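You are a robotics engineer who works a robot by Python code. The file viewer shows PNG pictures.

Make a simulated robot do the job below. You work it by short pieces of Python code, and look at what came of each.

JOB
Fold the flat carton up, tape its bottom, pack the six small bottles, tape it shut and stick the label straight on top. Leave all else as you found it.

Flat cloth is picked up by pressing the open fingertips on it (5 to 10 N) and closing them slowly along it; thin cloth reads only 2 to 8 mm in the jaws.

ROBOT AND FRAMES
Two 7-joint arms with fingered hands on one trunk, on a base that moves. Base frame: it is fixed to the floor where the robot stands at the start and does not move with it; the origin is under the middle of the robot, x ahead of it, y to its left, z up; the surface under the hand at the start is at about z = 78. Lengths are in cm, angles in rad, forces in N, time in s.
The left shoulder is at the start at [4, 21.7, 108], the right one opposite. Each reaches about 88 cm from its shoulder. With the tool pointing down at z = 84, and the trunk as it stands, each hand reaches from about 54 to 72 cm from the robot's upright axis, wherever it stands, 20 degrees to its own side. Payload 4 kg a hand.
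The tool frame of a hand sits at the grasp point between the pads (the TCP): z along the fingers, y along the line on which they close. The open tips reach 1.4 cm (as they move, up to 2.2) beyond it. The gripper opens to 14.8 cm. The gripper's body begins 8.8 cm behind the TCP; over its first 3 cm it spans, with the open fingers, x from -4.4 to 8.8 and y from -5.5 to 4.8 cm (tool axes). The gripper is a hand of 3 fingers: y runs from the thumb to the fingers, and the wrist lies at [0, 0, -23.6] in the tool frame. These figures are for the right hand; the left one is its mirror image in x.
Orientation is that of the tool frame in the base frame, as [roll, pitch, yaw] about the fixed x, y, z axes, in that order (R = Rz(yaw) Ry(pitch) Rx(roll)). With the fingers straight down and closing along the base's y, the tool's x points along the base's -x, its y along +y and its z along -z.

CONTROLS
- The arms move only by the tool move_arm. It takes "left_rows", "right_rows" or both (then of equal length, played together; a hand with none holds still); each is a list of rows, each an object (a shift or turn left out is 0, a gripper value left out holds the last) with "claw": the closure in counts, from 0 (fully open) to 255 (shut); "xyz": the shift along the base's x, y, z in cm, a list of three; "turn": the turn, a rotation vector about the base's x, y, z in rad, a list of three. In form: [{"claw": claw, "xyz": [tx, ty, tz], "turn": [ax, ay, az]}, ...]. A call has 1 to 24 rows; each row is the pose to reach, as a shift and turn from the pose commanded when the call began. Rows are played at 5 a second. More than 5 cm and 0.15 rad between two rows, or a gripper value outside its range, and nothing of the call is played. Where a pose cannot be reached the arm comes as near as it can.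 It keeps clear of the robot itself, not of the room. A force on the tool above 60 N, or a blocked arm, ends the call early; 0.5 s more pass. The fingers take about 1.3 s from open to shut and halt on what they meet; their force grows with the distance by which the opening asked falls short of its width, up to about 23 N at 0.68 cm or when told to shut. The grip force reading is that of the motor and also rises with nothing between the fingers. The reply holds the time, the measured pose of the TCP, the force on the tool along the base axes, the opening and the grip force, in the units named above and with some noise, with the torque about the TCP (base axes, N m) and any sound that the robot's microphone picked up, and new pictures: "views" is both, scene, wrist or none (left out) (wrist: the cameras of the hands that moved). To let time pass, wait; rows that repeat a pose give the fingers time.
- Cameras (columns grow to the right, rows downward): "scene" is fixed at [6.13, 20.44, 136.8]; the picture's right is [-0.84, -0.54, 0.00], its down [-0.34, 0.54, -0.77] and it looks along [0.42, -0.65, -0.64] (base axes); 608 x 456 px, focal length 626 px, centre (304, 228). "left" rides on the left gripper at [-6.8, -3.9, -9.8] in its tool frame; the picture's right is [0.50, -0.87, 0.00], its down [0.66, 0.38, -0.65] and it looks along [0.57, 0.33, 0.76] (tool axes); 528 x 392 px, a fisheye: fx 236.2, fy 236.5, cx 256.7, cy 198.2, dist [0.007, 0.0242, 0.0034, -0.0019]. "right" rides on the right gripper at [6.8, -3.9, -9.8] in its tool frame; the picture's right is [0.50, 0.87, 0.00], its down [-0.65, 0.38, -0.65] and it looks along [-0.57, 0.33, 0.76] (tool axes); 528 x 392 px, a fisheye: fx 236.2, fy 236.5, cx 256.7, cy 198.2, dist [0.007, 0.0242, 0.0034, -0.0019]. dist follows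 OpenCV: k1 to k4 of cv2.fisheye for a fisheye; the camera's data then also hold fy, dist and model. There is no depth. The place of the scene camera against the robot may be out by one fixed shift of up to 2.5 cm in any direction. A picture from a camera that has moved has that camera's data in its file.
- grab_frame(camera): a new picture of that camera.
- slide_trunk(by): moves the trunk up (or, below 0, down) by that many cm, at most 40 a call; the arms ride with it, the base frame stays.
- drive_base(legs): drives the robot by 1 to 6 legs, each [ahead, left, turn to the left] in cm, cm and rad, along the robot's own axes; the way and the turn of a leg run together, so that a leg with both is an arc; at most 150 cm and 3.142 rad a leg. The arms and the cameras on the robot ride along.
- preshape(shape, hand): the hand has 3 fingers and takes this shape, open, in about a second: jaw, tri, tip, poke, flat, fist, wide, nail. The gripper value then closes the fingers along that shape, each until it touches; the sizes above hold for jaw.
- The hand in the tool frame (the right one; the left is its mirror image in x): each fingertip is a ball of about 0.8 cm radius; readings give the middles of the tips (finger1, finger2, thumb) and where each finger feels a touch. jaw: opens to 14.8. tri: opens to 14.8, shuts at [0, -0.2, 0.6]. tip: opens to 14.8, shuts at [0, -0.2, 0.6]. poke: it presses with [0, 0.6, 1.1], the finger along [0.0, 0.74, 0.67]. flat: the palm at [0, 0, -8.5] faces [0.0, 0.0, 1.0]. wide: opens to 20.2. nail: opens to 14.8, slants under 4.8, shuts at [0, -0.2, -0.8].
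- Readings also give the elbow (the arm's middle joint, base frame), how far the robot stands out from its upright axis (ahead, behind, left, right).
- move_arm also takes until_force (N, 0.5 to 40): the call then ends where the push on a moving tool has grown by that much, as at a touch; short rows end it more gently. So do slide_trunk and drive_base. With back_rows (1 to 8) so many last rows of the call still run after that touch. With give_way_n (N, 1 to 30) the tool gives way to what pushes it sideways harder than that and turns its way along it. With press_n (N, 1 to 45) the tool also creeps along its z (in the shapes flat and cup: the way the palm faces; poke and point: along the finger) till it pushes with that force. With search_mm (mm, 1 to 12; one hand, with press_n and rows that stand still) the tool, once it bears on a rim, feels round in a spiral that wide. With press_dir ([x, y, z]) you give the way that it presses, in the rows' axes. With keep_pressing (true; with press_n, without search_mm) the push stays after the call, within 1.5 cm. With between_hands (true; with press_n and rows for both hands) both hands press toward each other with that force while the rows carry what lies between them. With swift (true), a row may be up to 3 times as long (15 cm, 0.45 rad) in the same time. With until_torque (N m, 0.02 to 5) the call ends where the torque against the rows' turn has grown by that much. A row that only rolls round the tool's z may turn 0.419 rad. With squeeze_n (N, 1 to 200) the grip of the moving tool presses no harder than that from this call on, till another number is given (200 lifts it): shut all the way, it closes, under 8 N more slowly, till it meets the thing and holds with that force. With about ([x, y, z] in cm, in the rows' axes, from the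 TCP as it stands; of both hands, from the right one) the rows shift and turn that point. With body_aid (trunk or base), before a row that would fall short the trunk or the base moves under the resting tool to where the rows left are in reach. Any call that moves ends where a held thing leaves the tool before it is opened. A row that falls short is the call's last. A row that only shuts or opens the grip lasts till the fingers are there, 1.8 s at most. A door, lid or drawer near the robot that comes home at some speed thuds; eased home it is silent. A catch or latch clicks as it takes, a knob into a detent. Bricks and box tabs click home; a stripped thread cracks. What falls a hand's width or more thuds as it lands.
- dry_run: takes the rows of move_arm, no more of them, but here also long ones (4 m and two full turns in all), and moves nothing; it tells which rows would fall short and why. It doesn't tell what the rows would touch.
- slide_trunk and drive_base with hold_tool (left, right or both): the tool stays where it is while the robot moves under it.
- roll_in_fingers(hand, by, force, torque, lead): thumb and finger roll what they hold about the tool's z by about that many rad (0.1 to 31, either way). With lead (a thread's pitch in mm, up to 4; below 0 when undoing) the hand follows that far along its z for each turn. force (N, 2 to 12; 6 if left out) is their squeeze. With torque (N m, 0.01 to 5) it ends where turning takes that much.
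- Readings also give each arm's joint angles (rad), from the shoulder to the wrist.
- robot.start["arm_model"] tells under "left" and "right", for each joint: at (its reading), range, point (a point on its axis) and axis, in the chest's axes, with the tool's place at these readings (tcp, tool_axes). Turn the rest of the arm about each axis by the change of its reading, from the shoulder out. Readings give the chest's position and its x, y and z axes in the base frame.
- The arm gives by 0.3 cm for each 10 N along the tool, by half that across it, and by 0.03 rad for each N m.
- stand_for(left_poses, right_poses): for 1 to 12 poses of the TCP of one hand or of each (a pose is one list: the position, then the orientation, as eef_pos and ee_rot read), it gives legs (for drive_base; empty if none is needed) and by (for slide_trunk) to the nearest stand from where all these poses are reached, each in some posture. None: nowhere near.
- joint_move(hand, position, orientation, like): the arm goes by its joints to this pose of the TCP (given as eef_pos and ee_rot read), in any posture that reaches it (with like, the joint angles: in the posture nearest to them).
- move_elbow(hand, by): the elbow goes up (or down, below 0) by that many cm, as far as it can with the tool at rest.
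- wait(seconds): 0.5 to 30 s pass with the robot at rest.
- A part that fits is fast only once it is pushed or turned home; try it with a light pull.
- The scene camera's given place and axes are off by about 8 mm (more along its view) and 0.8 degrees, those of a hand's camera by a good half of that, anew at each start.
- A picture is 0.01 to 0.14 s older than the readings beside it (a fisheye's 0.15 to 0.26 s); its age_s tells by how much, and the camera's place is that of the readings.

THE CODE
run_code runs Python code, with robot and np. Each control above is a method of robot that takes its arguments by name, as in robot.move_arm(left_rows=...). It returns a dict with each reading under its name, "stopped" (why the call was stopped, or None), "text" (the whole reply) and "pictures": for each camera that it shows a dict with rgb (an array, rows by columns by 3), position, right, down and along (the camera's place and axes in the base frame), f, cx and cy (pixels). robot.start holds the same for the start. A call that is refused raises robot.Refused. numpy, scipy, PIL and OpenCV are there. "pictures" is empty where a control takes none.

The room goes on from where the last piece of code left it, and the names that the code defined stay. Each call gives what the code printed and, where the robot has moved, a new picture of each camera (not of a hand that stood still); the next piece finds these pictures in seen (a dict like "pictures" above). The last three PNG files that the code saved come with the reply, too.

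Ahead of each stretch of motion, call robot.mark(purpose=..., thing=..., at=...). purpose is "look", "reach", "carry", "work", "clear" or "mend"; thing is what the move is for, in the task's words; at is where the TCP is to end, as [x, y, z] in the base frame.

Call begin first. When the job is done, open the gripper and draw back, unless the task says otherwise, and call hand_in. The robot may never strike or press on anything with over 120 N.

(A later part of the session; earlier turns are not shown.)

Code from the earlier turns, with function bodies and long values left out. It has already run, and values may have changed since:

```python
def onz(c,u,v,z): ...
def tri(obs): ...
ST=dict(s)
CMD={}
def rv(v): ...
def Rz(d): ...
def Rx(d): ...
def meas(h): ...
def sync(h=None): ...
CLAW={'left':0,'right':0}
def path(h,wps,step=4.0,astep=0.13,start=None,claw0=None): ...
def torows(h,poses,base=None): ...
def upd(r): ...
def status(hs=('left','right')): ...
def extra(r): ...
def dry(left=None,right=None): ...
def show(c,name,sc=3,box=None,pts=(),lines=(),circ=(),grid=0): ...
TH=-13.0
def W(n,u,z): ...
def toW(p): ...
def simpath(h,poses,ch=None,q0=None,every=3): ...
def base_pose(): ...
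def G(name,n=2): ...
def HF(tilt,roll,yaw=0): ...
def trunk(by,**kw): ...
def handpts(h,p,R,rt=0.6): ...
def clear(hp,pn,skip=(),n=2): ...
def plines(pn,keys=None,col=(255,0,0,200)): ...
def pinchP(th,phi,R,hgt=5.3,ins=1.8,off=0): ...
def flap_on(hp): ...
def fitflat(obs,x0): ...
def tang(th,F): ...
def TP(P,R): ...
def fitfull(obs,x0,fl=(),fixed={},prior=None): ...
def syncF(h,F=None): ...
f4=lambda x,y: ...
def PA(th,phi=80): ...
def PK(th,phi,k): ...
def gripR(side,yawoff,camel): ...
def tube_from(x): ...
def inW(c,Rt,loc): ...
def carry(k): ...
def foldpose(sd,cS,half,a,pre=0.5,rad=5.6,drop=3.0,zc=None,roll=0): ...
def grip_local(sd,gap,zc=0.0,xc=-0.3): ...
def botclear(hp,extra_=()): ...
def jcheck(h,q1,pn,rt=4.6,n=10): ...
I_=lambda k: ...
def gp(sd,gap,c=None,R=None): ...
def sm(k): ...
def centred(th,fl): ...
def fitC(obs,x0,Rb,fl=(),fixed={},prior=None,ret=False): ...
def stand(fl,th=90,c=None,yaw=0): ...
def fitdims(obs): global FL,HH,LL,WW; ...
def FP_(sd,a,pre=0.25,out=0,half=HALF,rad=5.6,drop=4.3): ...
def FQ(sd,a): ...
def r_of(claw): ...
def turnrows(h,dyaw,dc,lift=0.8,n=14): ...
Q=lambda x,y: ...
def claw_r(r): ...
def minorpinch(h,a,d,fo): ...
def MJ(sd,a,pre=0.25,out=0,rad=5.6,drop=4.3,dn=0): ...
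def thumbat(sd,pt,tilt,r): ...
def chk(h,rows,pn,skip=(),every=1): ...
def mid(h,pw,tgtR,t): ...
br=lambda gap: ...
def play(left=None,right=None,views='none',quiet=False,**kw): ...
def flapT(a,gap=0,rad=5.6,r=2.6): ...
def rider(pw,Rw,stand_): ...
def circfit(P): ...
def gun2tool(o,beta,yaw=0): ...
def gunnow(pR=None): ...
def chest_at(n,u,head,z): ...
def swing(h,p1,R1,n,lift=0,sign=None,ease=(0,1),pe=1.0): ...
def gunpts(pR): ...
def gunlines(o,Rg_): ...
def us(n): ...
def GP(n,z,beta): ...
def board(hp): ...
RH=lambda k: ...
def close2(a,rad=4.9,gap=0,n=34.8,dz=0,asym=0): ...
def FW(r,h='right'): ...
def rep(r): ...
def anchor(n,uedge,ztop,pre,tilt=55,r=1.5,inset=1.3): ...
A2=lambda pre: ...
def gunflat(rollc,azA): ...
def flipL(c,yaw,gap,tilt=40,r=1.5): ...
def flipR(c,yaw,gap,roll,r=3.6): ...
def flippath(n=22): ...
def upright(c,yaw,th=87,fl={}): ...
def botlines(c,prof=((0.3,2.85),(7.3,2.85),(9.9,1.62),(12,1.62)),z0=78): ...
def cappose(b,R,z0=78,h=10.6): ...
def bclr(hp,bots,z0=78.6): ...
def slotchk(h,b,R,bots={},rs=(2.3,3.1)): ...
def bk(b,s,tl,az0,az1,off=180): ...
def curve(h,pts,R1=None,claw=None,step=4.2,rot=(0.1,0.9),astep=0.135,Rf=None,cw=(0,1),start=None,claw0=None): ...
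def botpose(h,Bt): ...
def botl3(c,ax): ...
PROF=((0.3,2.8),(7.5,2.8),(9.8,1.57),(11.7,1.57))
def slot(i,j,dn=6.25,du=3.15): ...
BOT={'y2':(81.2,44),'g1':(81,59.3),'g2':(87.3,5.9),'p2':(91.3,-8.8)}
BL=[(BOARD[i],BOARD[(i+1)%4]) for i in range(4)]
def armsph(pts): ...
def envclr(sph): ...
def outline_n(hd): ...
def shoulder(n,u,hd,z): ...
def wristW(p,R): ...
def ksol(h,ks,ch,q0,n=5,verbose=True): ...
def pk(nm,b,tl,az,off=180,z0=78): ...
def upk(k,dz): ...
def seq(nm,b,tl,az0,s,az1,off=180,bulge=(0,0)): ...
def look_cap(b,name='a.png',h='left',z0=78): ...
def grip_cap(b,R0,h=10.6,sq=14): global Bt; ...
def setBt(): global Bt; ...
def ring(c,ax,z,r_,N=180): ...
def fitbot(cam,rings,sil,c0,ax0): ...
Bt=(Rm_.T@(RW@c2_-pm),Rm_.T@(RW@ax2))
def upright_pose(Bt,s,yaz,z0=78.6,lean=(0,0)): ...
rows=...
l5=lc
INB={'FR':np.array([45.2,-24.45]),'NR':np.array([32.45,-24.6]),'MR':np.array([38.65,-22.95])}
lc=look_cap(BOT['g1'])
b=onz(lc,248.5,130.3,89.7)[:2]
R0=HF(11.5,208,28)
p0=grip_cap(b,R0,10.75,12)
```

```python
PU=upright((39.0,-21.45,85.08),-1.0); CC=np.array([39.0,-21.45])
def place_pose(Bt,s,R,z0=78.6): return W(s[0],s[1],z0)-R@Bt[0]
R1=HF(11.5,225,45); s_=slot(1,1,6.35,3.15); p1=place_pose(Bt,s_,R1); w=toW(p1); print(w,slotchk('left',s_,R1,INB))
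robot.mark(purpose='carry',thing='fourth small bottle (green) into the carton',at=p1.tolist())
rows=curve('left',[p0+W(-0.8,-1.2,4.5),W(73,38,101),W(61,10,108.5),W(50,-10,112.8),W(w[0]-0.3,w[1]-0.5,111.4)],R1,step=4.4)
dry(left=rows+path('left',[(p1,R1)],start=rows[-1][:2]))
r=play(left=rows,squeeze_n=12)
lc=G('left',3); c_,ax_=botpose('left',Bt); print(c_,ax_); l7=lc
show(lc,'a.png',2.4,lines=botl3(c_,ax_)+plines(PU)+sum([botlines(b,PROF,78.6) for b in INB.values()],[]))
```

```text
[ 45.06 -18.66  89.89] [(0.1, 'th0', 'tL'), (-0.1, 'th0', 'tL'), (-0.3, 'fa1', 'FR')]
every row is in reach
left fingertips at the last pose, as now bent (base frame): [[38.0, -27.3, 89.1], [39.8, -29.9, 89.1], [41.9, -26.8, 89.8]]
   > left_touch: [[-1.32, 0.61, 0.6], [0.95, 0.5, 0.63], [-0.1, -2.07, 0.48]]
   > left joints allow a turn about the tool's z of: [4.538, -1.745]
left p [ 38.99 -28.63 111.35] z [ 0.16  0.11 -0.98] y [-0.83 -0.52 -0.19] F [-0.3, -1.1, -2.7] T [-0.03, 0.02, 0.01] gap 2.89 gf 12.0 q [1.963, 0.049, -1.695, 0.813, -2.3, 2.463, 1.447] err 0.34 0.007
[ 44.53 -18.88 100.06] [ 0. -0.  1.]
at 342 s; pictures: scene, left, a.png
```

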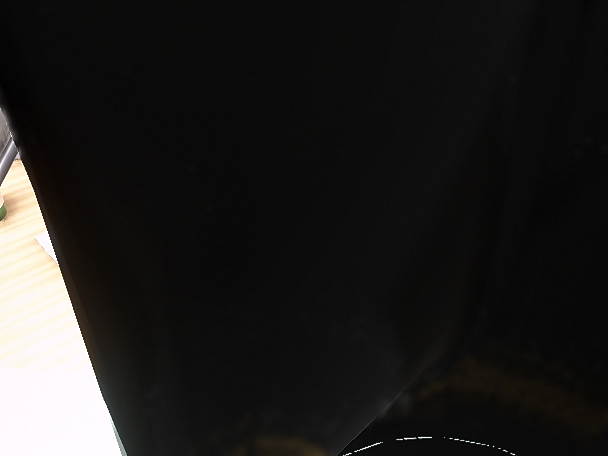

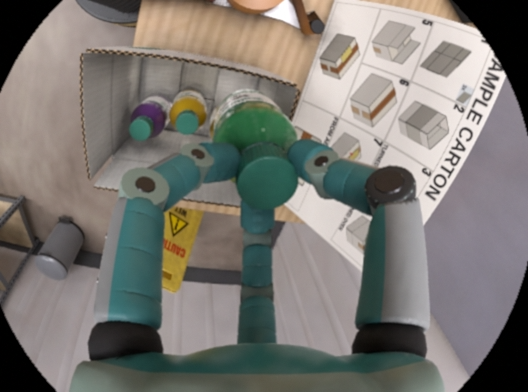

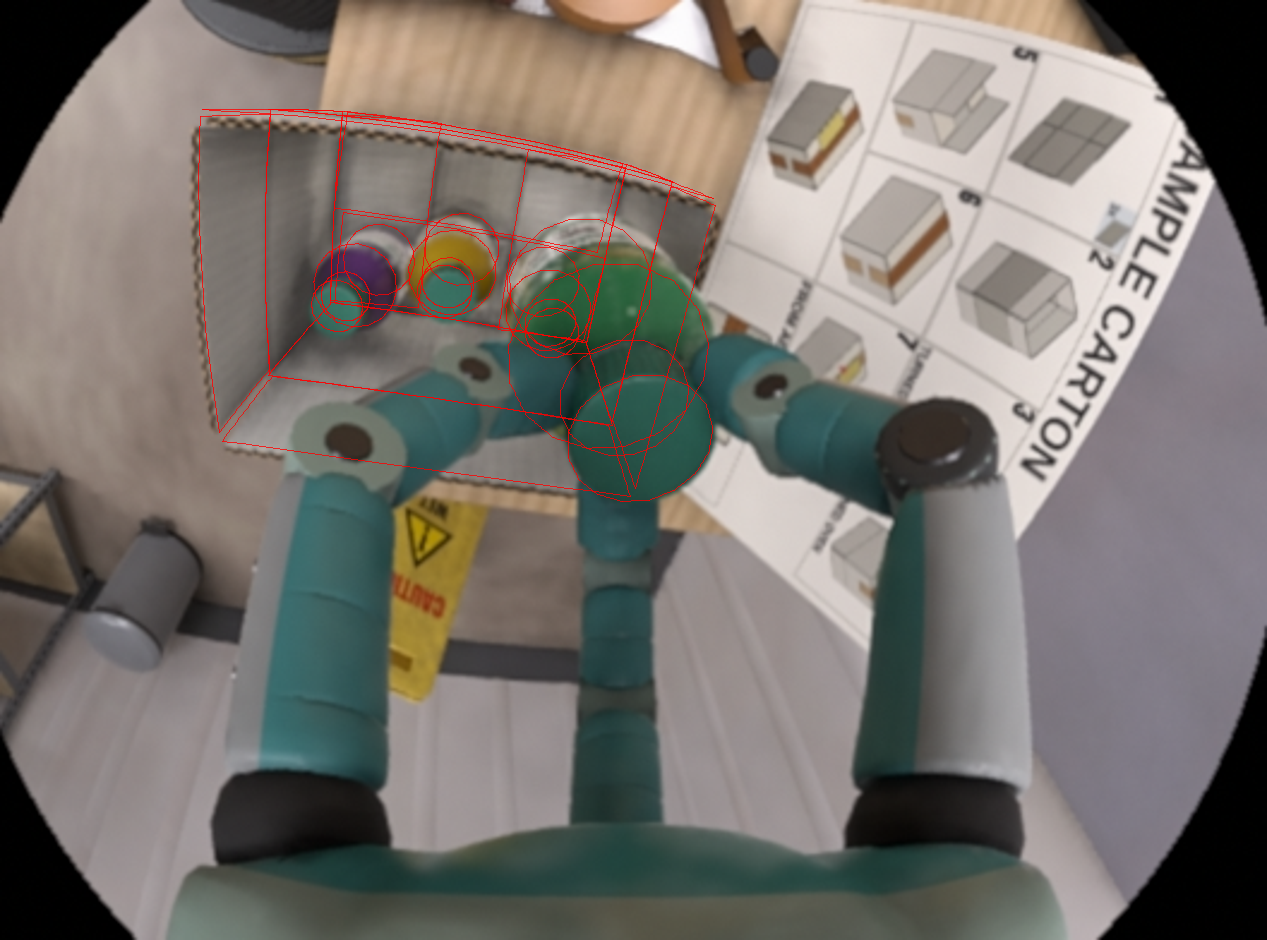

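```python
R1=HF(13,225,45); s_=np.array([45.2,-18.35]); p1=place_pose(Bt,s_,R1); w=toW(p1); print(w)
r=play(left=path('left',[(p1+W(-0.1,-0.05,9),R1),(p1+W(0.05,0,1.5),R1)],step=3.3),quiet=True); status(['left'])
if not r['stopped']: r=play(left=path('left',[(p1+W(0.05,0,-0.8),R1)],step=0.5),until_force=2.5)
c_,ax_=botpose('left',Bt); print(c_,ax_)
```

```text
[ 44.81 -18.81  89.88]
left p [ 39.33 -28.26  91.34] z [ 0.19  0.12 -0.98] y [-0.83 -0.52 -0.22] F [-0.7, 0.1, -2.8] T [-0.01, -0.02, -0.03] gap 2.9 gf 12.2 q [1.583, 0.15, -1.602, 1.103, -2.414, 2.161, 1.852] err 0.23 0.004
   > left_touch: [[-1.25, 0.49, 0.59], [1.09, 0.36, 0.6], [-0.08, -2.2, 0.4]]
   > left joints allow a turn about the tool's z of: [4.887, -1.396]
   > stopped in row 5 (left hand): the force on the tool changed by as much as was asked; the commanded pose now lies on the row's line, as far along as the tool got
STOPPED stopped in row 5 (left hand): the force on the tool changed by as much as was asked; the commanded pose now lies on the row's line, as far along as the tool got 
left p [ 39.56 -28.35  90.15] z [ 0.19  0.12 -0.98] y [-0.83 -0.52 -0.22] F [-0.1, 1.0, -1.2] T [-0.04, 0.0, 0.03] gap 2.91 gf 12.2 q [1.562, 0.148, -1.602, 1.093, -2.419, 2.138, 1.861] err 0.00 0.000
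[ 45.27 -18.29  78.87] [-0.02 -0.02  1.  ]
at 346 s; pictures: scene, left
```

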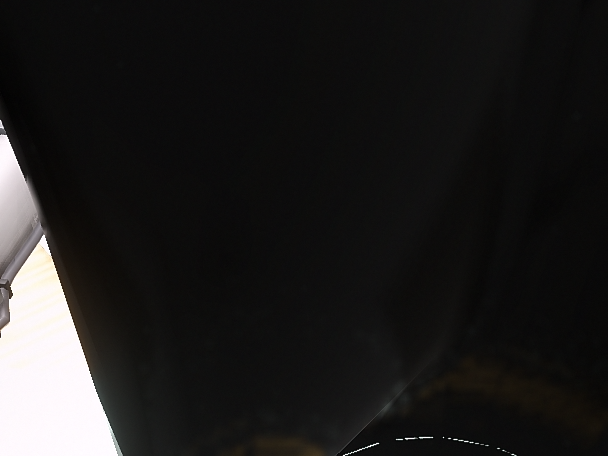

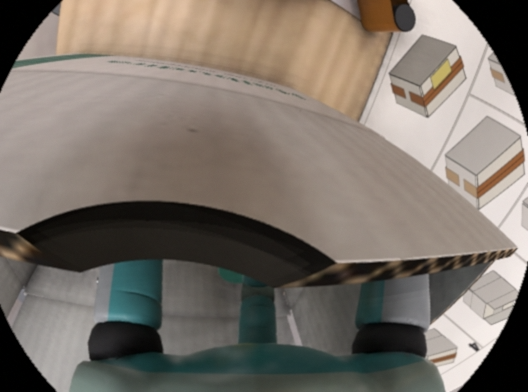

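```python
INB['FL']=c_[:2].copy()
pc,Rc=CMD['left']; w=toW(pc)
robot.mark(purpose='clear',thing='fourth small bottle',at=W(w[0]-0.5,w[1],103.5).tolist())
r=play(left=[(pc,Rc,claw_r(3.1))]+path('left',[(pc+W(0,0,3.2),Rc,claw_r(3.1)),(pc+W(-0.5,-0.3,13.2),Rc,claw_r(3.1))],step=3.4,claw0=claw_r(3.1)))
lc=G('left',3); l8=lc
show(lc,'b.png',2.4,lines=sum([botlines(b,PROF,78.6) for b in INB.values()],[])+plines(PU),grid=50)
rc=G('right',3)
print('handle end',tri([(l5,112,108),(rc,182,63)]), onz(l5,112,110,80.5))
```

```text
> left joints allow a turn about the tool's z of: [4.712, -1.571]
left p [ 38.8  -28.33 103.25] z [ 0.19  0.12 -0.98] y [-0.83 -0.52 -0.22] F [-0.5, -0.2, 0.5] T [0.01, 0.02, 0.03] gap 4.65 gf 0.1 q [1.822, 0.108, -1.658, 1.014, -2.307, 2.32, 1.689] err 0.30 0.000
handle end (array([25.78, -4.47, 81.82]), [0.9, 0.7]) [24.65 -4.08 80.5 ]
at 349 s; pictures: scene, left, b.png
```

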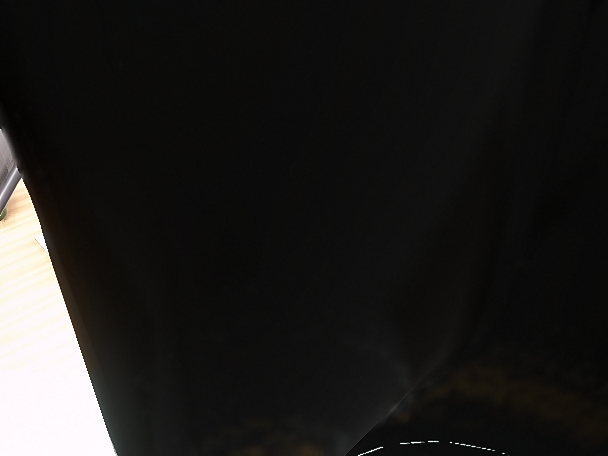

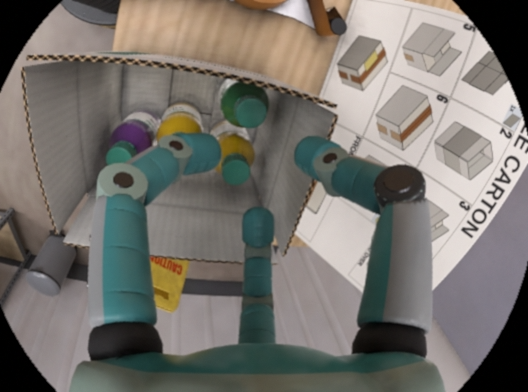

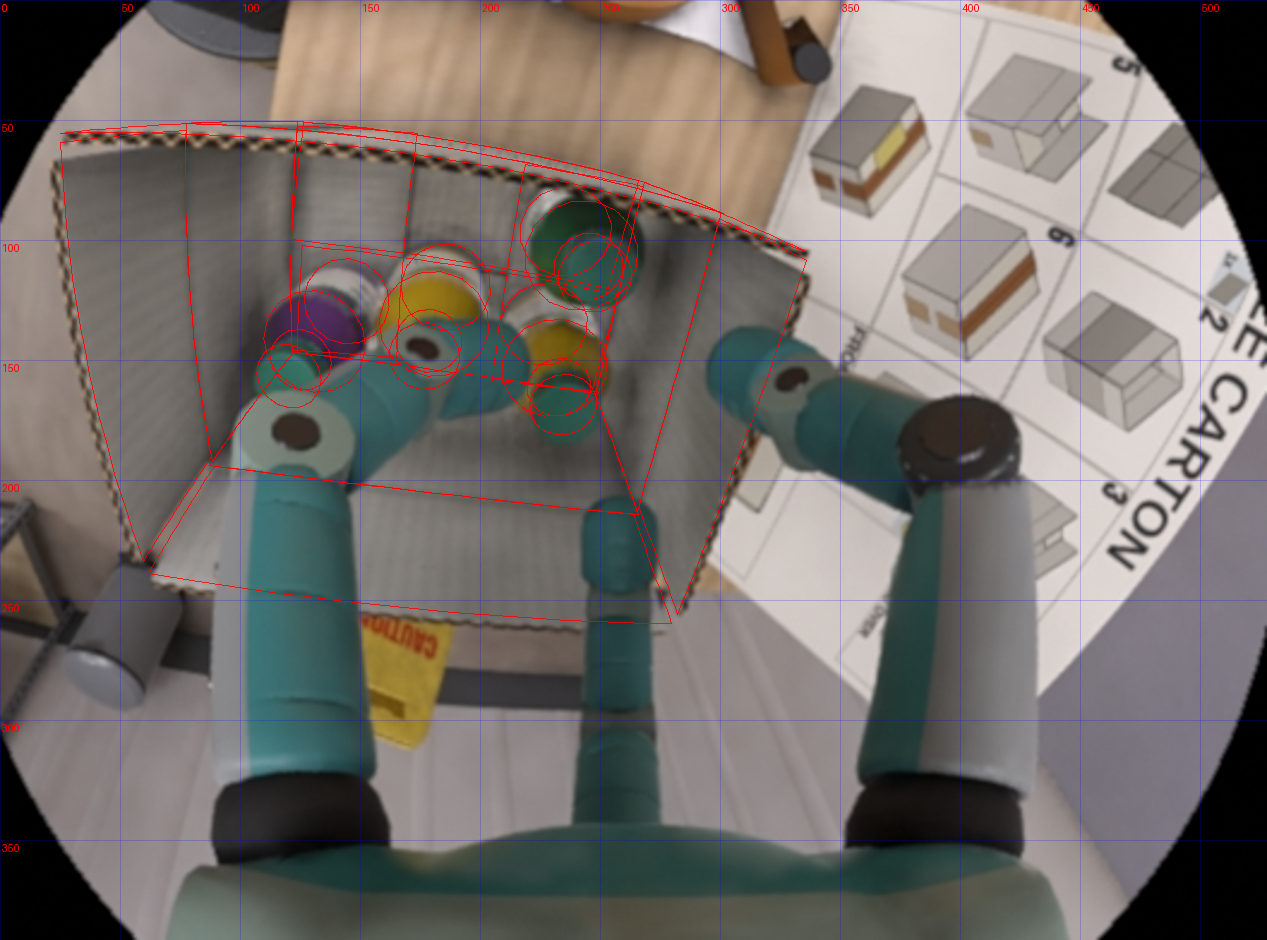

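```python
INB['FL']=onz(lc,249,113,90.35)[:2]; INB['FR']=onz(lc,234.5,169,90.35)[:2]; print(INB)
def seq2(nm,b,tl,az0,s,az1,vias):
    k0=pk(nm,b,tl,az0); k1=pk('place',s,tl,az1,180,78.6); o=[upk(k0,7),k0]
    for t,pw in vias: a=az0+(az1-az0)*t; o.append(('via',W(*pw),HF(tl,a+180,a)))
    return o+[upk(k1,22),k1,upk(k1,13)]
for st,z in (((6.0,15,-85),117),):
    ch=chest_at(*st,z); print('=====',st,z,outline_n(st[2]))
    q=ksol('left',[('start',W(68,8,109),HF(11.5,190,10))],ch,[1.8,1.6,-1.8,1.8,-2.2,2.2,0.3])
    q=ksol('left',seq2('g2',BOT['g2'],11.5,0,(38.8,-18.1),33,[(0,(85,7,98)),(0.2,(76,10,108)),(0.5,(62,-2,113)),(0.8,(50,-15,113))]),ch,q)
    q=ksol('left',[('m',W(55,-18,108),HF(12,190,10)),('m',W(70,-13,111),HF(12,170,-10)),('m',W(83,-10,107),HF(12,160,-20))]+seq2('p2',BOT['p2'],12,-20,(32.6,-18.2),-225,[(0,(87,-9,102)),(0.1,(80,-10,116)),(0.3,(68,-13,119)),(0.6,(52,-18,115)),(0.8,(42,-20,113))]),ch,q)
```

```text
{'FR': array([ 45.17, -24.44]), 'NR': array([ 32.45, -24.6 ]), 'MR': array([ 38.65, -22.95]), 'FL': array([ 45.28, -18.01])}
===== (6.0, 15, -85) 117 18.185932681292925
start    [ 1.44  2.13 -0.98  2.07 -2.54  2.6   0.54] err 0.0 0.00 mg 0.26 j6 elb [ 59.  32. 121.] (22.9, 'wrist', 'board') (6.3, 'th2', 'board')
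g2^      [ 1.68  1.92 -1.54  1.32 -2.42  1.91  0.26] err 0.0 0.00 mg 0.45 j5 elb [ 63.  25. 116.] (10.0, 'wrist', 'wall') (6.4, 'th0', 'wall')
g2       [ 1.53  1.91 -1.72  1.31 -2.12  1.51  0.47] err 0.0 0.00 mg 0.66 j2 elb [ 63.  25. 117.] (5.4, 'wrist', 'board') (5.9, 'body', 'board')
via      [ 1.21  2.01 -1.32  1.44 -2.09  1.68  0.44] err 0.0 0.00 mg 0.56 j2 elb [ 61.  27. 122.] (11.5, 'wrist', 'board') (6.6, 'palm', 'board')
via      [ 1.01  2.27 -1.04  1.79 -1.98  1.83  0.64] err 0.0 0.00 mg 0.29 j2 elb [ 56.  33. 130.] (20.6, 'wrist', 'board') (3.5, 'fa2', 'board')
via      [ 0.63  2.16 -0.42  2.08 -1.9   2.05  1.29] err 0.0 0.00 mg 0.41 j2 elb [ 58.  25. 134.] (28.7, 'wrist', 'board') (10.7, 'th2', 'board')
via      [-0.19  2.21  0.38  2.04 -1.68  1.92  1.94] err 0.0 0.00 mg 0.35 j2 elb [ 57.   8. 139.] (30.5, 'elbow', 'board') (20.9, 'th2', 'board')
place^   [-0.51  2.38  0.75  2.08 -1.54  1.83  2.41] err 0.0 0.00 mg 0.19 j2 elb [ 53.  -1. 140.] (33.3, 'elbow', 'board') (30.4, 'th2', 'board')
place    [-1.05  2.35  0.68  2.24 -1.92  1.38  2.93] err 0.0 0.00 mg 0.08 j7 elb [ 55.  -9. 129.] (22.7, 'elbow', 'board') (19.7, 'th2', 'board')
place^   [-0.72  2.33  0.75  2.21 -1.67  1.64  2.64] err 0.0 0.00 mg 0.24 j2 elb [ 55.  -4. 136.] (28.6, 'elbow', 'board') (26.0, 'th2', 'board')
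m        [-0.3   2.09  0.37  1.98 -1.86  1.85  1.64] err 0.0 0.00 mg 0.47 j2 elb [ 60.   7. 134.] (25.4, 'elbow', 'board') (13.9, 'th2', 'board')
m        [ 0.17  2.04 -0.17  1.69 -1.88  1.81  0.78] err 0.0 0.00 mg 0.52 j2 elb [ 61.  15. 133.] (23.9, 'wrist', 'board') (5.4, 'th2', 'board')
m        [ 0.13  1.96 -0.33  1.24 -1.78  1.64  0.24] err 0.0 0.00 mg 0.61 j2 elb [ 62.  15. 130.] (14.1, 'wrist', 'wall') (5.6, 'fa1', 'board')
p2^      [-0.5   1.79  0.07  0.79 -1.62  1.43 -0.01] err 0.0 0.00 mg 0.65 j1 elb [ 64.   9. 123.] (5.9, 'wrist', 'wall') (1.7, 'cam', 'wall')
p2       [-0.84  1.77  0.17  0.78 -1.38  1.21  0.04] err 0.0 0.00 mg 0.31 j1 elb [ 64.   8. 120.] (5.9, 'wrist', 'wall') (1.7, 'cam', 'wall')
via      [-0.03  1.91 -0.36  1.08 -1.63  1.47  0.16] err 0.0 0.00 mg 0.66 j2 elb [ 63.  13. 128.] (10.1, 'wrist', 'wall') (5.9, 'cam', 'wall')
via      [ 0.12  2.16 -0.36  1.22 -1.52  1.67 -0.22] err 0.0 0.00 mg 0.41 j2 elb [ 59.  15. 137.] (16.2, 'wrist', 'wall') (9.8, 'fa2', 'board')
via      [ 0.26  2.19 -0.23  1.53 -1.5   1.76 -0.65] err 0.0 0.00 mg 0.37 j2 elb [ 58.  18. 138.] (25.2, 'wrist', 'wall') (12.6, 'fb2', 'board')
via      [ 0.    2.12  0.16  1.83 -1.39  1.7  -1.24] err 0.0 0.00 mg 0.45 j2 elb [ 59.  13. 136.] (28.4, 'elbow', 'board') (19.7, 'fb1', 'board')
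via      [-0.33  2.2   0.49  1.92 -1.28  1.64 -1.68] err 0.0 0.00 mg 0.36 j2 elb [ 58.   5. 138.] (29.2, 'elbow', 'board') (28.6, 'fa2', 'board')
place^   [-0.56  2.33  0.8   2.03 -1.25  1.64 -2.08] err 0.0 0.00 mg 0.23 j2 elb [ 54.  -1. 139.] (31.4, 'elbow', 'board') (34.8, 'fa0', 'board')
place    [-1.    2.37  0.6   2.19 -1.53  1.   -1.68] err 0.0 0.00 mg 0.15 j1 elb [ 55.  -9. 130.] (23.9, 'elbow', 'board') (24.0, 'fa1', 'board')
place^   [-0.69  2.33  0.69  2.16 -1.31  1.34 -1.92] err 0.0 0.00 mg 0.23 j2 elb [ 55.  -4. 136.] (28.9, 'elbow', 'board') (30.4, 'fa0', 'board')
at 349 s; pictures: none, as the robot has not moved
```

```python
def legs_for(ways):
    b,h=base_pose(); legs=[]; trace=[]
    for n,u,hd in ways:
        tgt=W(n,u,0); dth=np.radians(TH+hd)-h
        d=rv([0,0,-(h+dth/2)])@(tgt-b)/np.sinc(dth/2/np.pi); legs.append([float(d[0]),float(d[1]),float(dth)])
        for t in np.linspace(0.1,1,10):
            p=b+rv([0,0,h+dth*t/2])@d*t*np.sinc(dth*t/2/np.pi); trace.append((toW(p)[0],toW(p)[1],np.degrees(h+dth*t)-TH))
        b=tgt; h=h+dth
    return legs,trace
def outclr(n,u,hd,handle=True):
    cs=[np.array([n,u,0])+Rz(hd)@np.array([x,y,0]) for x in (14,-12) for y in (9,-9)]
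    tb=26.3-max(c[0] for c in cs)-8
    loc=Rz(-hd)@(np.array([25.2,-4.4,0])-[n,u,0]); d=np.hypot(max(loc[0]-14,-12-loc[0],0),max(abs(loc[1])-9,0))-8
    return round(float(tb),1),round(float(d),1)
SB=(4.8,12,-80)
legs,tr=legs_for([(1.2,17,-68),SB]); print(legs); print([outclr(*t) for t in tr])
legs,tr=legs_for([SB]); print(legs); print([outclr(*t) for t in tr])
b,h=base_pose(); print(outclr(*toW(b)[:2],np.degrees(h)-TH))
# outline check against the right camera's picture
def outl(z):
    b,h=base_pose(); P=[]
    for (x,y),a0 in (((14,9),0),((-12,9),90),((-12,-9),180),((14,-9),270)):
        for a in np.linspace(a0,a0+90,7): P.append(toW(b+rv([0,0,h])@np.array([x+8*np.cos(np.radians(a)),y+8*np.sin(np.radians(a)),z])))
    return [(P[i],P[(i+1)%len(P)]) for i in range(len(P))]
show(rc,'a.png',4,box=(30,0,330,260),lines=outl(78)+outl(50)+outl(95)); show(l5,'b.png',5,box=(0,20,200,300),lines=outl(78)+outl(50)+outl(95))
```

```text
[[4.58934147728027, -2.0143302442811084, -0.3057166941154068], [5.809214668341039, 2.086166131450222, -0.20943951023931962]]
[(1.9, 13.4), (2.0, 12.9), (2.1, 12.2), (2.2, 11.6), (2.3, 10.9), (2.5, 10.1), (2.7, 9.5), (3.0, 8.8), (3.2, 8.2), (3.5, 7.7), (3.3, 7.0), (3.1, 6.4), (3.0, 5.7), (2.8, 5.1), (2.7, 4.5), (2.5, 3.9), (2.4, 3.4), (2.3, 2.9), (2.3, 2.4), (2.2, 2.0)]
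[[10.924642634080335, -0.3463114495244835, -0.5151562043547264]]
[(1.5, 12.7), (1.2, 11.4), (1.0, 9.9), (0.9, 8.4), (0.9, 6.9), (1.0, 5.5), (1.2, 4.3), (1.4, 3.2), (1.8, 2.5), (2.2, 2.0)]
(1.9, 14.0)
at 349 s; pictures: a.png, b.png
```

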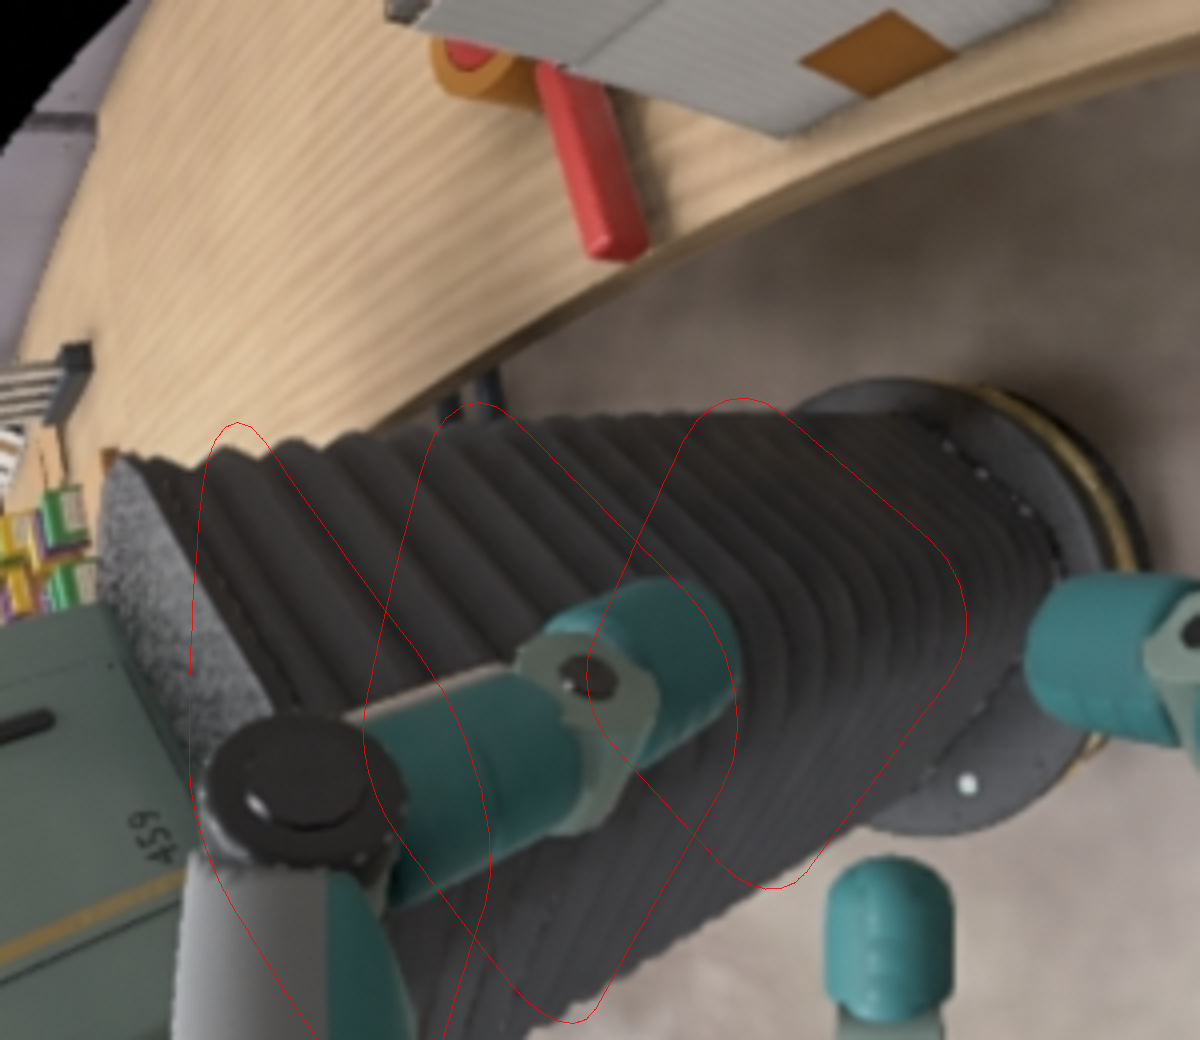

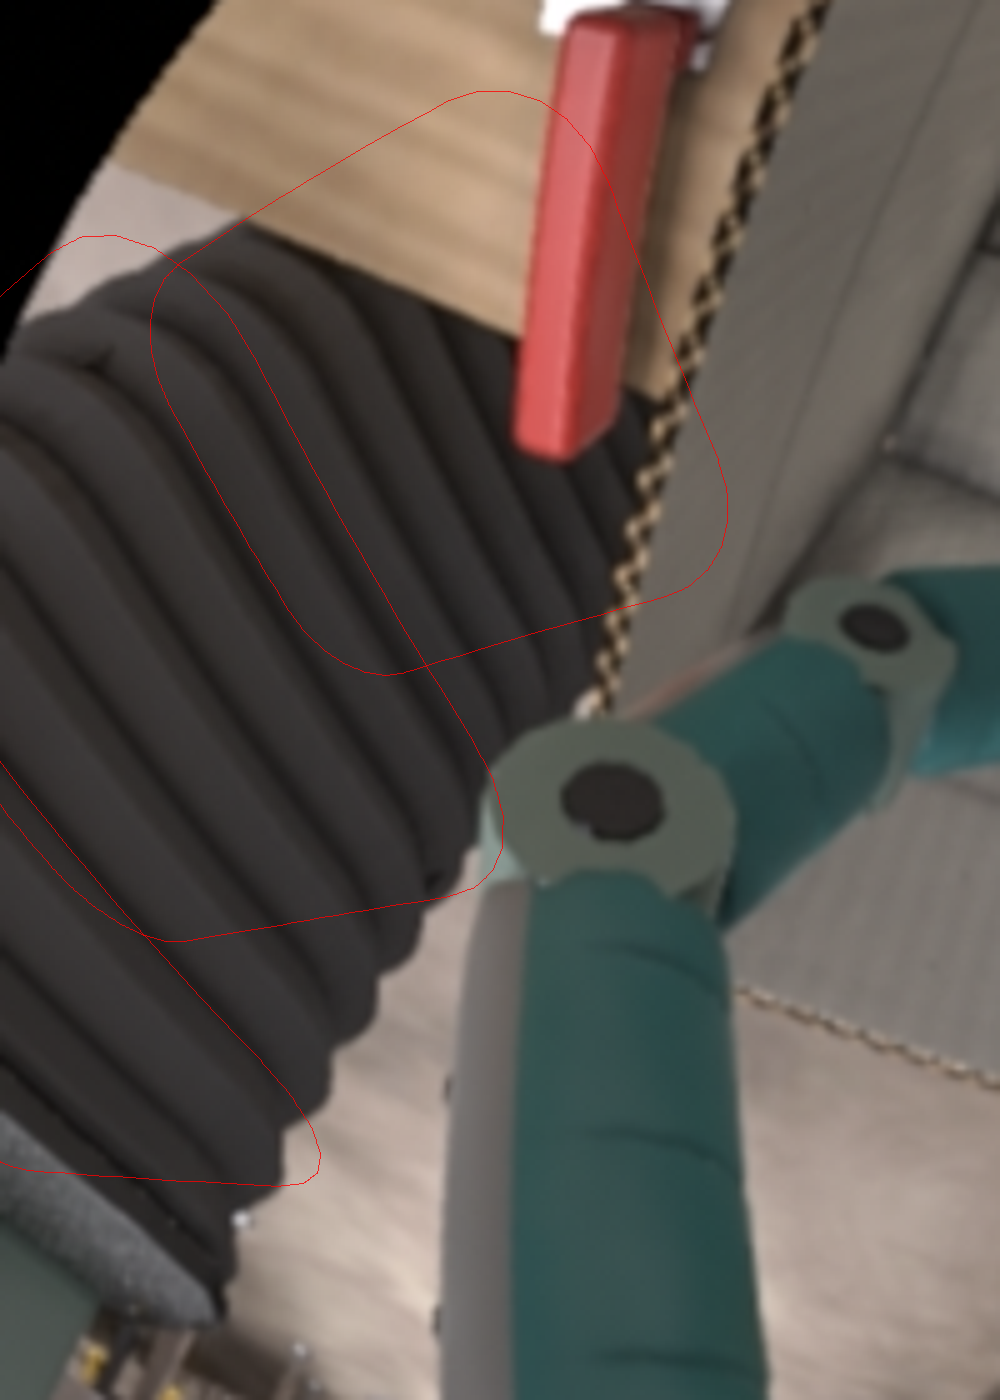

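```python
SB=(5.0,12,-80)
R0=HF(11.5,180,0); p0,_=cappose(BOT['g2'],R0,78,10.7)
robot.mark(purpose='reach',thing='fifth small bottle (green, beside the board)',at=p0.tolist())
legs,tr=legs_for([(1.6,17,-68),SB]); print([outclr(*t) for t in tr])
r=robot.drive_base(legs=legs,hold_tool='left'); upd(r); sync(); extra(r); print(r['stopped'])
b,h=base_pose(); print(toW(b),np.degrees(h)-TH); status(); print(toW(meas('left')[0]),toW(ST['left_elbow']),ST['chest position'])
rows=curve('left',[W(49,-13,106),W(60,2,109),W(72,11,108.5),W(82,10,102),p0+W(-0.8,0.8,6.0)],R0,claw=claw_r(4.2),step=4.4,cw=(0.3,0.9))
print(len(rows),[ (clear(handpts('left',p,R,r_of(c)),PU,(),1)[0][0],envclr(handpts('left',p,R,r_of(c)))[0]) for p,R,c in rows])
dry(left=rows+path('left',[(p0,R0)],start=rows[-1][:2])); simpath('left',rows,every=3)
```

```text
[(1.9, 13.4), (1.9, 12.8), (1.9, 12.2), (2.0, 11.5), (2.1, 10.8), (2.3, 10.0), (2.4, 9.3), (2.6, 8.6), (2.9, 8.0), (3.1, 7.5), (2.9, 6.8), (2.8, 6.1), (2.6, 5.5), (2.5, 4.8), (2.4, 4.2), (2.3, 3.7), (2.2, 3.1), (2.1, 2.7), (2.0, 2.2), (2.0, 1.8)]
None
[ 4.92 11.83  0.  ] -79.76186703168028
left p [ 38.91 -28.17 103.29] z [ 0.18  0.12 -0.98] y [-0.83 -0.52 -0.22] F [0.0, 0.1, 0.5] T [0.02, 0.02, 0.01] gap 4.65 gf 0.1 q [1.864, 1.035, -1.534, 2.086, -2.311, 2.578, 2.217] err 0.00 0.000
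right p [-25.3  -30.59 106.15] z [ 0.58 -0.01 -0.82] y [-0.82  0.03 -0.58] F [-0.2, 0.0, 0.9] T [0.0, -0.03, 0.04] gap 4.36 gf 0.0 q [1.524, 1.234, -1.14, 1.766, -1.63, 1.965, -1.574] err 0.00 0.000
[ 44.25 -18.7  103.29] [ 59.75  -2.78 120.97] [7.51, 9.94, 114.56]
15 [(3.7, 20.6), (5.1, 19.0), (6.8, 17.2), (9.7, 15.6), (13.2, 13.7), (16.7, 11.4), (20.1, 8.9), (23.5, 7.4), (26.9, 6.3), (30.2, 4.7), (32.3, 3.7), (33.7, 3.6), (34.7, 4.4), (35.5, 6.4), (36.0, 7.0)]
left hand would fall short: row 5, 6, 7, 8, 9, 10, 11, 12, 13, 14, 15, 16, 17 (row 5: joint 1, 6 at its end (1 is at the shoulder); short by 3.9 cm and 0.052 rad; another posture of the arm reaches the last pose; with body_aid the robot looks for a place from which the rows are in reach)
left fingertips at the last pose, as now bent (base frame): [[85.5, -11.0, 88.4], [84.3, -16.3, 88.4], [89.2, -14.6, 89.4]]
0 q [ 2.04  1.12 -1.69  2.12 -2.23  2.54  2.18] err 0.0 0.00 elbowW [ 61.   1. 123.] wristW [ 43. -20. 128.]
3 q [ 2.87  1.4  -2.37  2.23 -2.47  2.84  1.52] err 0.0 0.00 elbowW [ 63.  14. 122.] wristW [ 50.  -9. 131.]
4 q [ 2.95  1.45 -2.55  2.23 -2.84  2.84  0.88] err 7.5 0.46 elbowW [ 63.  15. 120.] wristW [ 51.  -9. 127.]
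5 q [ 2.8   1.58 -2.17  2.3  -2.84  2.84 -0.14] err 9.9 1.37 elbowW [ 64.  16. 116.] wristW [ 51.  -5. 129.]
6 q [ 1.12  1.95 -0.62  2.17 -2.46  2.7   0.96] err 0.0 0.00 elbowW [ 59.  28. 122.] wristW [ 57.   2. 132.]
9 q [ 1.06  2.22 -0.88  1.87 -2.12  2.09  0.66] err 0.0 0.00 elbowW [ 54.  34. 126.] wristW [ 67.  10. 132.]
12 q [ 1.02  2.07 -1.07  1.51 -2.03  1.77  0.39] err 0.0 0.00 elbowW [ 58.  30. 124.] wristW [ 77.  10. 125.]
14 q [ 1.    1.9  -1.17  1.32 -2.    1.6   0.38] err 0.0 0.00 elbowW [ 61.  25. 120.] wristW [ 82.   7. 118.]
at 354 s; pictures: scene, right
```

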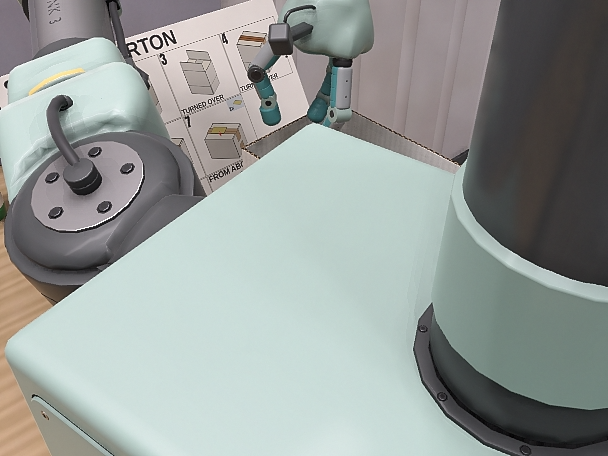

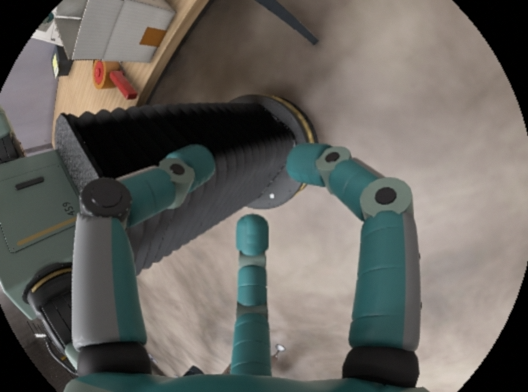

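```python
rows=curve('left',[W(50,-13.5,103.5),W(58,-3,102),W(63.5,9,101),W(72,15,100.5),W(81,12,98.5),p0+W(-0.8,1.0,6.0)],R0,claw=claw_r(4.2),step=4.4,cw=(0.5,0.95))
print(len(rows),[ (clear(handpts('left',p,R,r_of(c)),PU,(),1)[0][0],envclr(handpts('left',p,R,r_of(c)))[0]) for p,R,c in rows])
dry(left=rows+path('left',[(p0,R0)],start=rows[-1][:2])); simpath('left',rows,every=2)
```

```text
15 [(2.3, 19.3), (2.9, 16.7), (4.7, 14.0), (7.6, 11.4), (10.6, 9.0), (13.6, 7.3), (16.9, 6.4), (20.6, 6.7), (24.4, 6.0), (28.2, 6.3), (31.5, 6.0), (33.2, 4.8), (34.4, 4.9), (35.4, 6.2), (36.1, 7.0)]
left hand would fall short: row 5, 6, 7, 8, 9, 10, 11, 12, 13, 14, 15, 16, 17 (row 5: joint 1, 3, 6 at its end (1 is at the shoulder); short by 3.0 cm and 0.052 rad; another posture of the arm reaches the last pose; with body_aid the robot looks for a place from which the rows are in reach)
left fingertips at the last pose, as now bent (base frame): [[85.5, -11.0, 88.4], [84.3, -16.3, 88.4], [89.2, -14.6, 89.4]]
0 q [ 2.    1.14 -1.69  2.12 -2.26  2.51  2.18] err 0.0 0.00 elbowW [ 62.   1. 122.] wristW [ 44. -20. 126.]
2 q [ 2.32  1.37 -1.99  2.2  -2.35  2.57  1.86] err 0.0 0.00 elbowW [ 63.  10. 120.] wristW [ 49. -13. 126.]
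4 q [ 1.41  1.66 -1.01  2.27 -2.67  2.81  1.31] err 0.0 0.00 elbowW [ 63.  19. 116.] wristW [ 54.  -6. 125.]
6 q [ 1.27  2.01 -1.    2.32 -2.29  2.29  1.31] err 0.0 0.00 elbowW [ 59.  30. 120.] wristW [ 57.   3. 124.]
8 q [ 1.24  2.26 -1.14  2.2  -2.16  1.97  1.02] err 0.0 0.00 elbowW [ 53.  37. 123.] wristW [ 61.  10. 124.]
10 q [ 1.2   2.3  -1.23  1.93 -2.07  1.78  0.68] err 0.0 0.00 elbowW [ 52.  37. 123.] wristW [ 69.  14. 123.]
12 q [ 1.12  2.12 -1.23  1.61 -2.01  1.67  0.46] err 0.0 0.00 elbowW [ 57.  32. 123.] wristW [ 76.  12. 122.]
14 q [ 1.02  1.9  -1.18  1.32 -2.    1.61  0.38] err 0.0 0.00 elbowW [ 61.  25. 120.] wristW [ 82.   7. 118.]
at 354 s; pictures: scene
```

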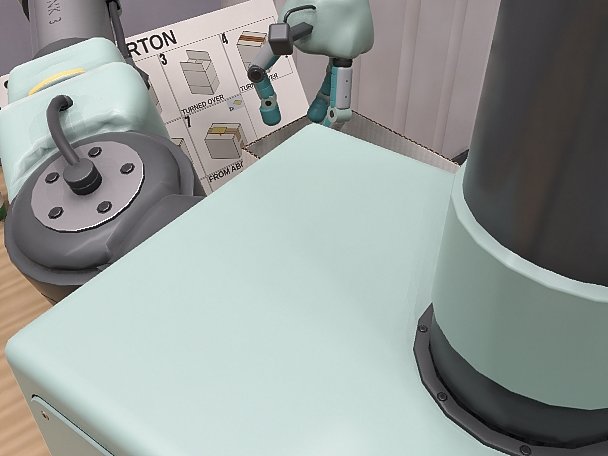

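```python
def dryz(ks,dz,h='left',db=(0,0)):
    rows=[(CMD[h][0]-W(db[0],db[1],dz),CMD[h][1],CLAW[h])]+[(p-W(db[0],db[1],dz),R,CLAW[h]) for p,R in ks]
    t=robot.dry_run(**{h+'_rows':torows(h,rows)})['text'].split('\n')[0]; print(dz,t[:260])
def K(pw,az,tl=11.5): return (W(*pw),HF(tl,az+180,az))
g2out=[K((50,-13.5,104),35),K((58,-3,103),25),K((63.5,9,102),15),K((72,15,101),5),K((81,12,98.5),0),K((87.2,5.9,89.3),0)]
g2back=[K((85,9,96),0),K((73,15,101),5),K((63,9,104),12),K((55,-4,109),20),K((47,-13,113),28),K((37,-18,112),33),K((38.7,-18.2,89.7),33),K((38.7,-18.2,103),33)]
p2out=[K((52,-17,107),20),K((66,-13,111),5),K((76,-11,110.5),-10),K((85,-9.5,104),-20),K((91.2,-8.8,89.3),-20)]
p2back=[K((87,-9,103),-20),K((80,-10,117),-30),K((68,-13,119),-70),K((52,-18,115),-130),K((42,-20,113),-180),K((33,-18.5,112),-225),K((32.7,-18.3,89.8),-225)]
for dz in (4,7,10,13,16):
    dryz(g2out+g2back,dz)
for dz in (4,7,10,13,16):
    dryz(p2out+p2back,dz)
```

```text
4 every row is in reach
7 every row is in reach
10 every row is in reach
13 every row is in reach
16 every row is in reach
4 left hand would fall short: row 11, 12, 13 (row 11: joint 6, 7 at its end (1 is at the shoulder); short by 2.5 cm and 1.187 rad; another posture of the arm reaches the last pose; with body_aid the robot looks for a place from which the rows are in reach)
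7 left hand would fall short: row 11, 12, 13 (row 11: joint 6, 7 at its end (1 is at the shoulder); short by 2.5 cm and 1.204 rad; another posture of the arm reaches the last pose; with body_aid the robot looks for a place from which the rows are in reach)
10 left hand would fall short: row 11, 12, 13 (row 11: joint 6, 7 at its end (1 is at the shoulder); short by 2.5 cm and 1.222 rad; another posture of the arm reaches the last pose; with body_aid the robot looks for a place from which the rows are in reach)
13 left hand would fall short: row 11, 12, 13 (row 11: joint 6, 7 at its end (1 is at the shoulder); short by 2.5 cm and 1.204 rad; another posture of the arm reaches the last pose; with body_aid the robot looks for a place from which the rows are in reach)
16 left hand would fall short: row 6, 11, 12, 13 (row 6: the arm is stretched; short by 1.0 cm and 0.0 rad; another posture of the arm reaches the last pose; with body_aid the robot looks for a place from which the rows are in reach)
at 354 s; pictures: scene
```

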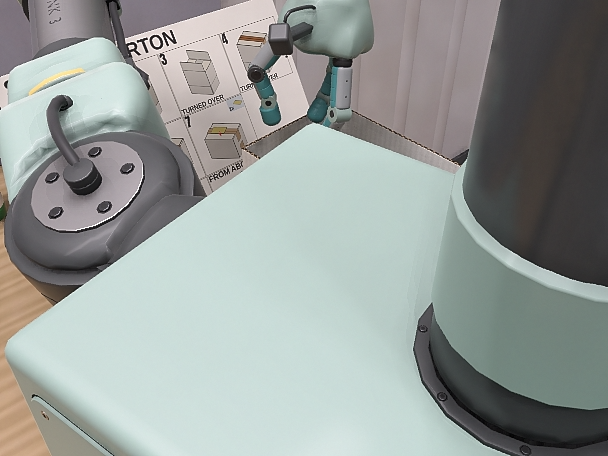

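```python
r=trunk(8,hold_tool='left'); status(['left'])
rows=curve('left',[W(50,-13.5,104),W(58,-3,103),W(63.5,9,102),W(72,15,101),W(81,12,98.5),p0+W(-0.8,1.0,6.0)],R0,claw=claw_r(4.2),step=4.4,cw=(0.5,0.95))
t=dry(left=rows+path('left',[(p0,R0)],start=rows[-1][:2]))
if 'every row' in t['text']:
    r=play(left=rows); print(toW(ST['left_elbow']))
    lc=look_cap(BOT['g2']); l9=lc
    show(lc,'b.png',2.4,lines=botlines(BOT['g2'],PROF)+botlines(BOT['p2'],PROF)+BL,grid=50)
```

```text
chest [7.5, 9.92, 122.75] None
left p [ 38.92 -28.19 103.24] z [ 0.18  0.12 -0.98] y [-0.83 -0.52 -0.22] F [-0.2, 0.3, -0.4] T [-0.02, 0.0, 0.04] gap 4.65 gf 0.1 q [1.602, 1.063, -1.478, 2.152, -2.374, 2.405, 2.361] err 0.00 0.000
every row is in reach
left fingertips at the last pose, as now bent (base frame): [[85.5, -11.0, 88.4], [84.3, -16.3, 88.4], [89.2, -14.6, 89.4]]
   > left joints allow a turn about the tool's z of: [3.491, -2.967]
left p [ 85.95 -12.58  95.07] z [ 0.19 -0.04 -0.98] y [-0.96  0.22 -0.2 ] F [0.2, 0.9, -0.5] T [0.04, 0.02, 0.01] gap 6.73 gf 0.1 q [1.726, 1.859, -1.792, 1.292, -2.231, 1.623, 0.367] err 0.34 0.007
[ 60.8   25.52 120.82]
[265.78 150.46]
at 360 s; pictures: scene, right, left, a.png, b.png
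```

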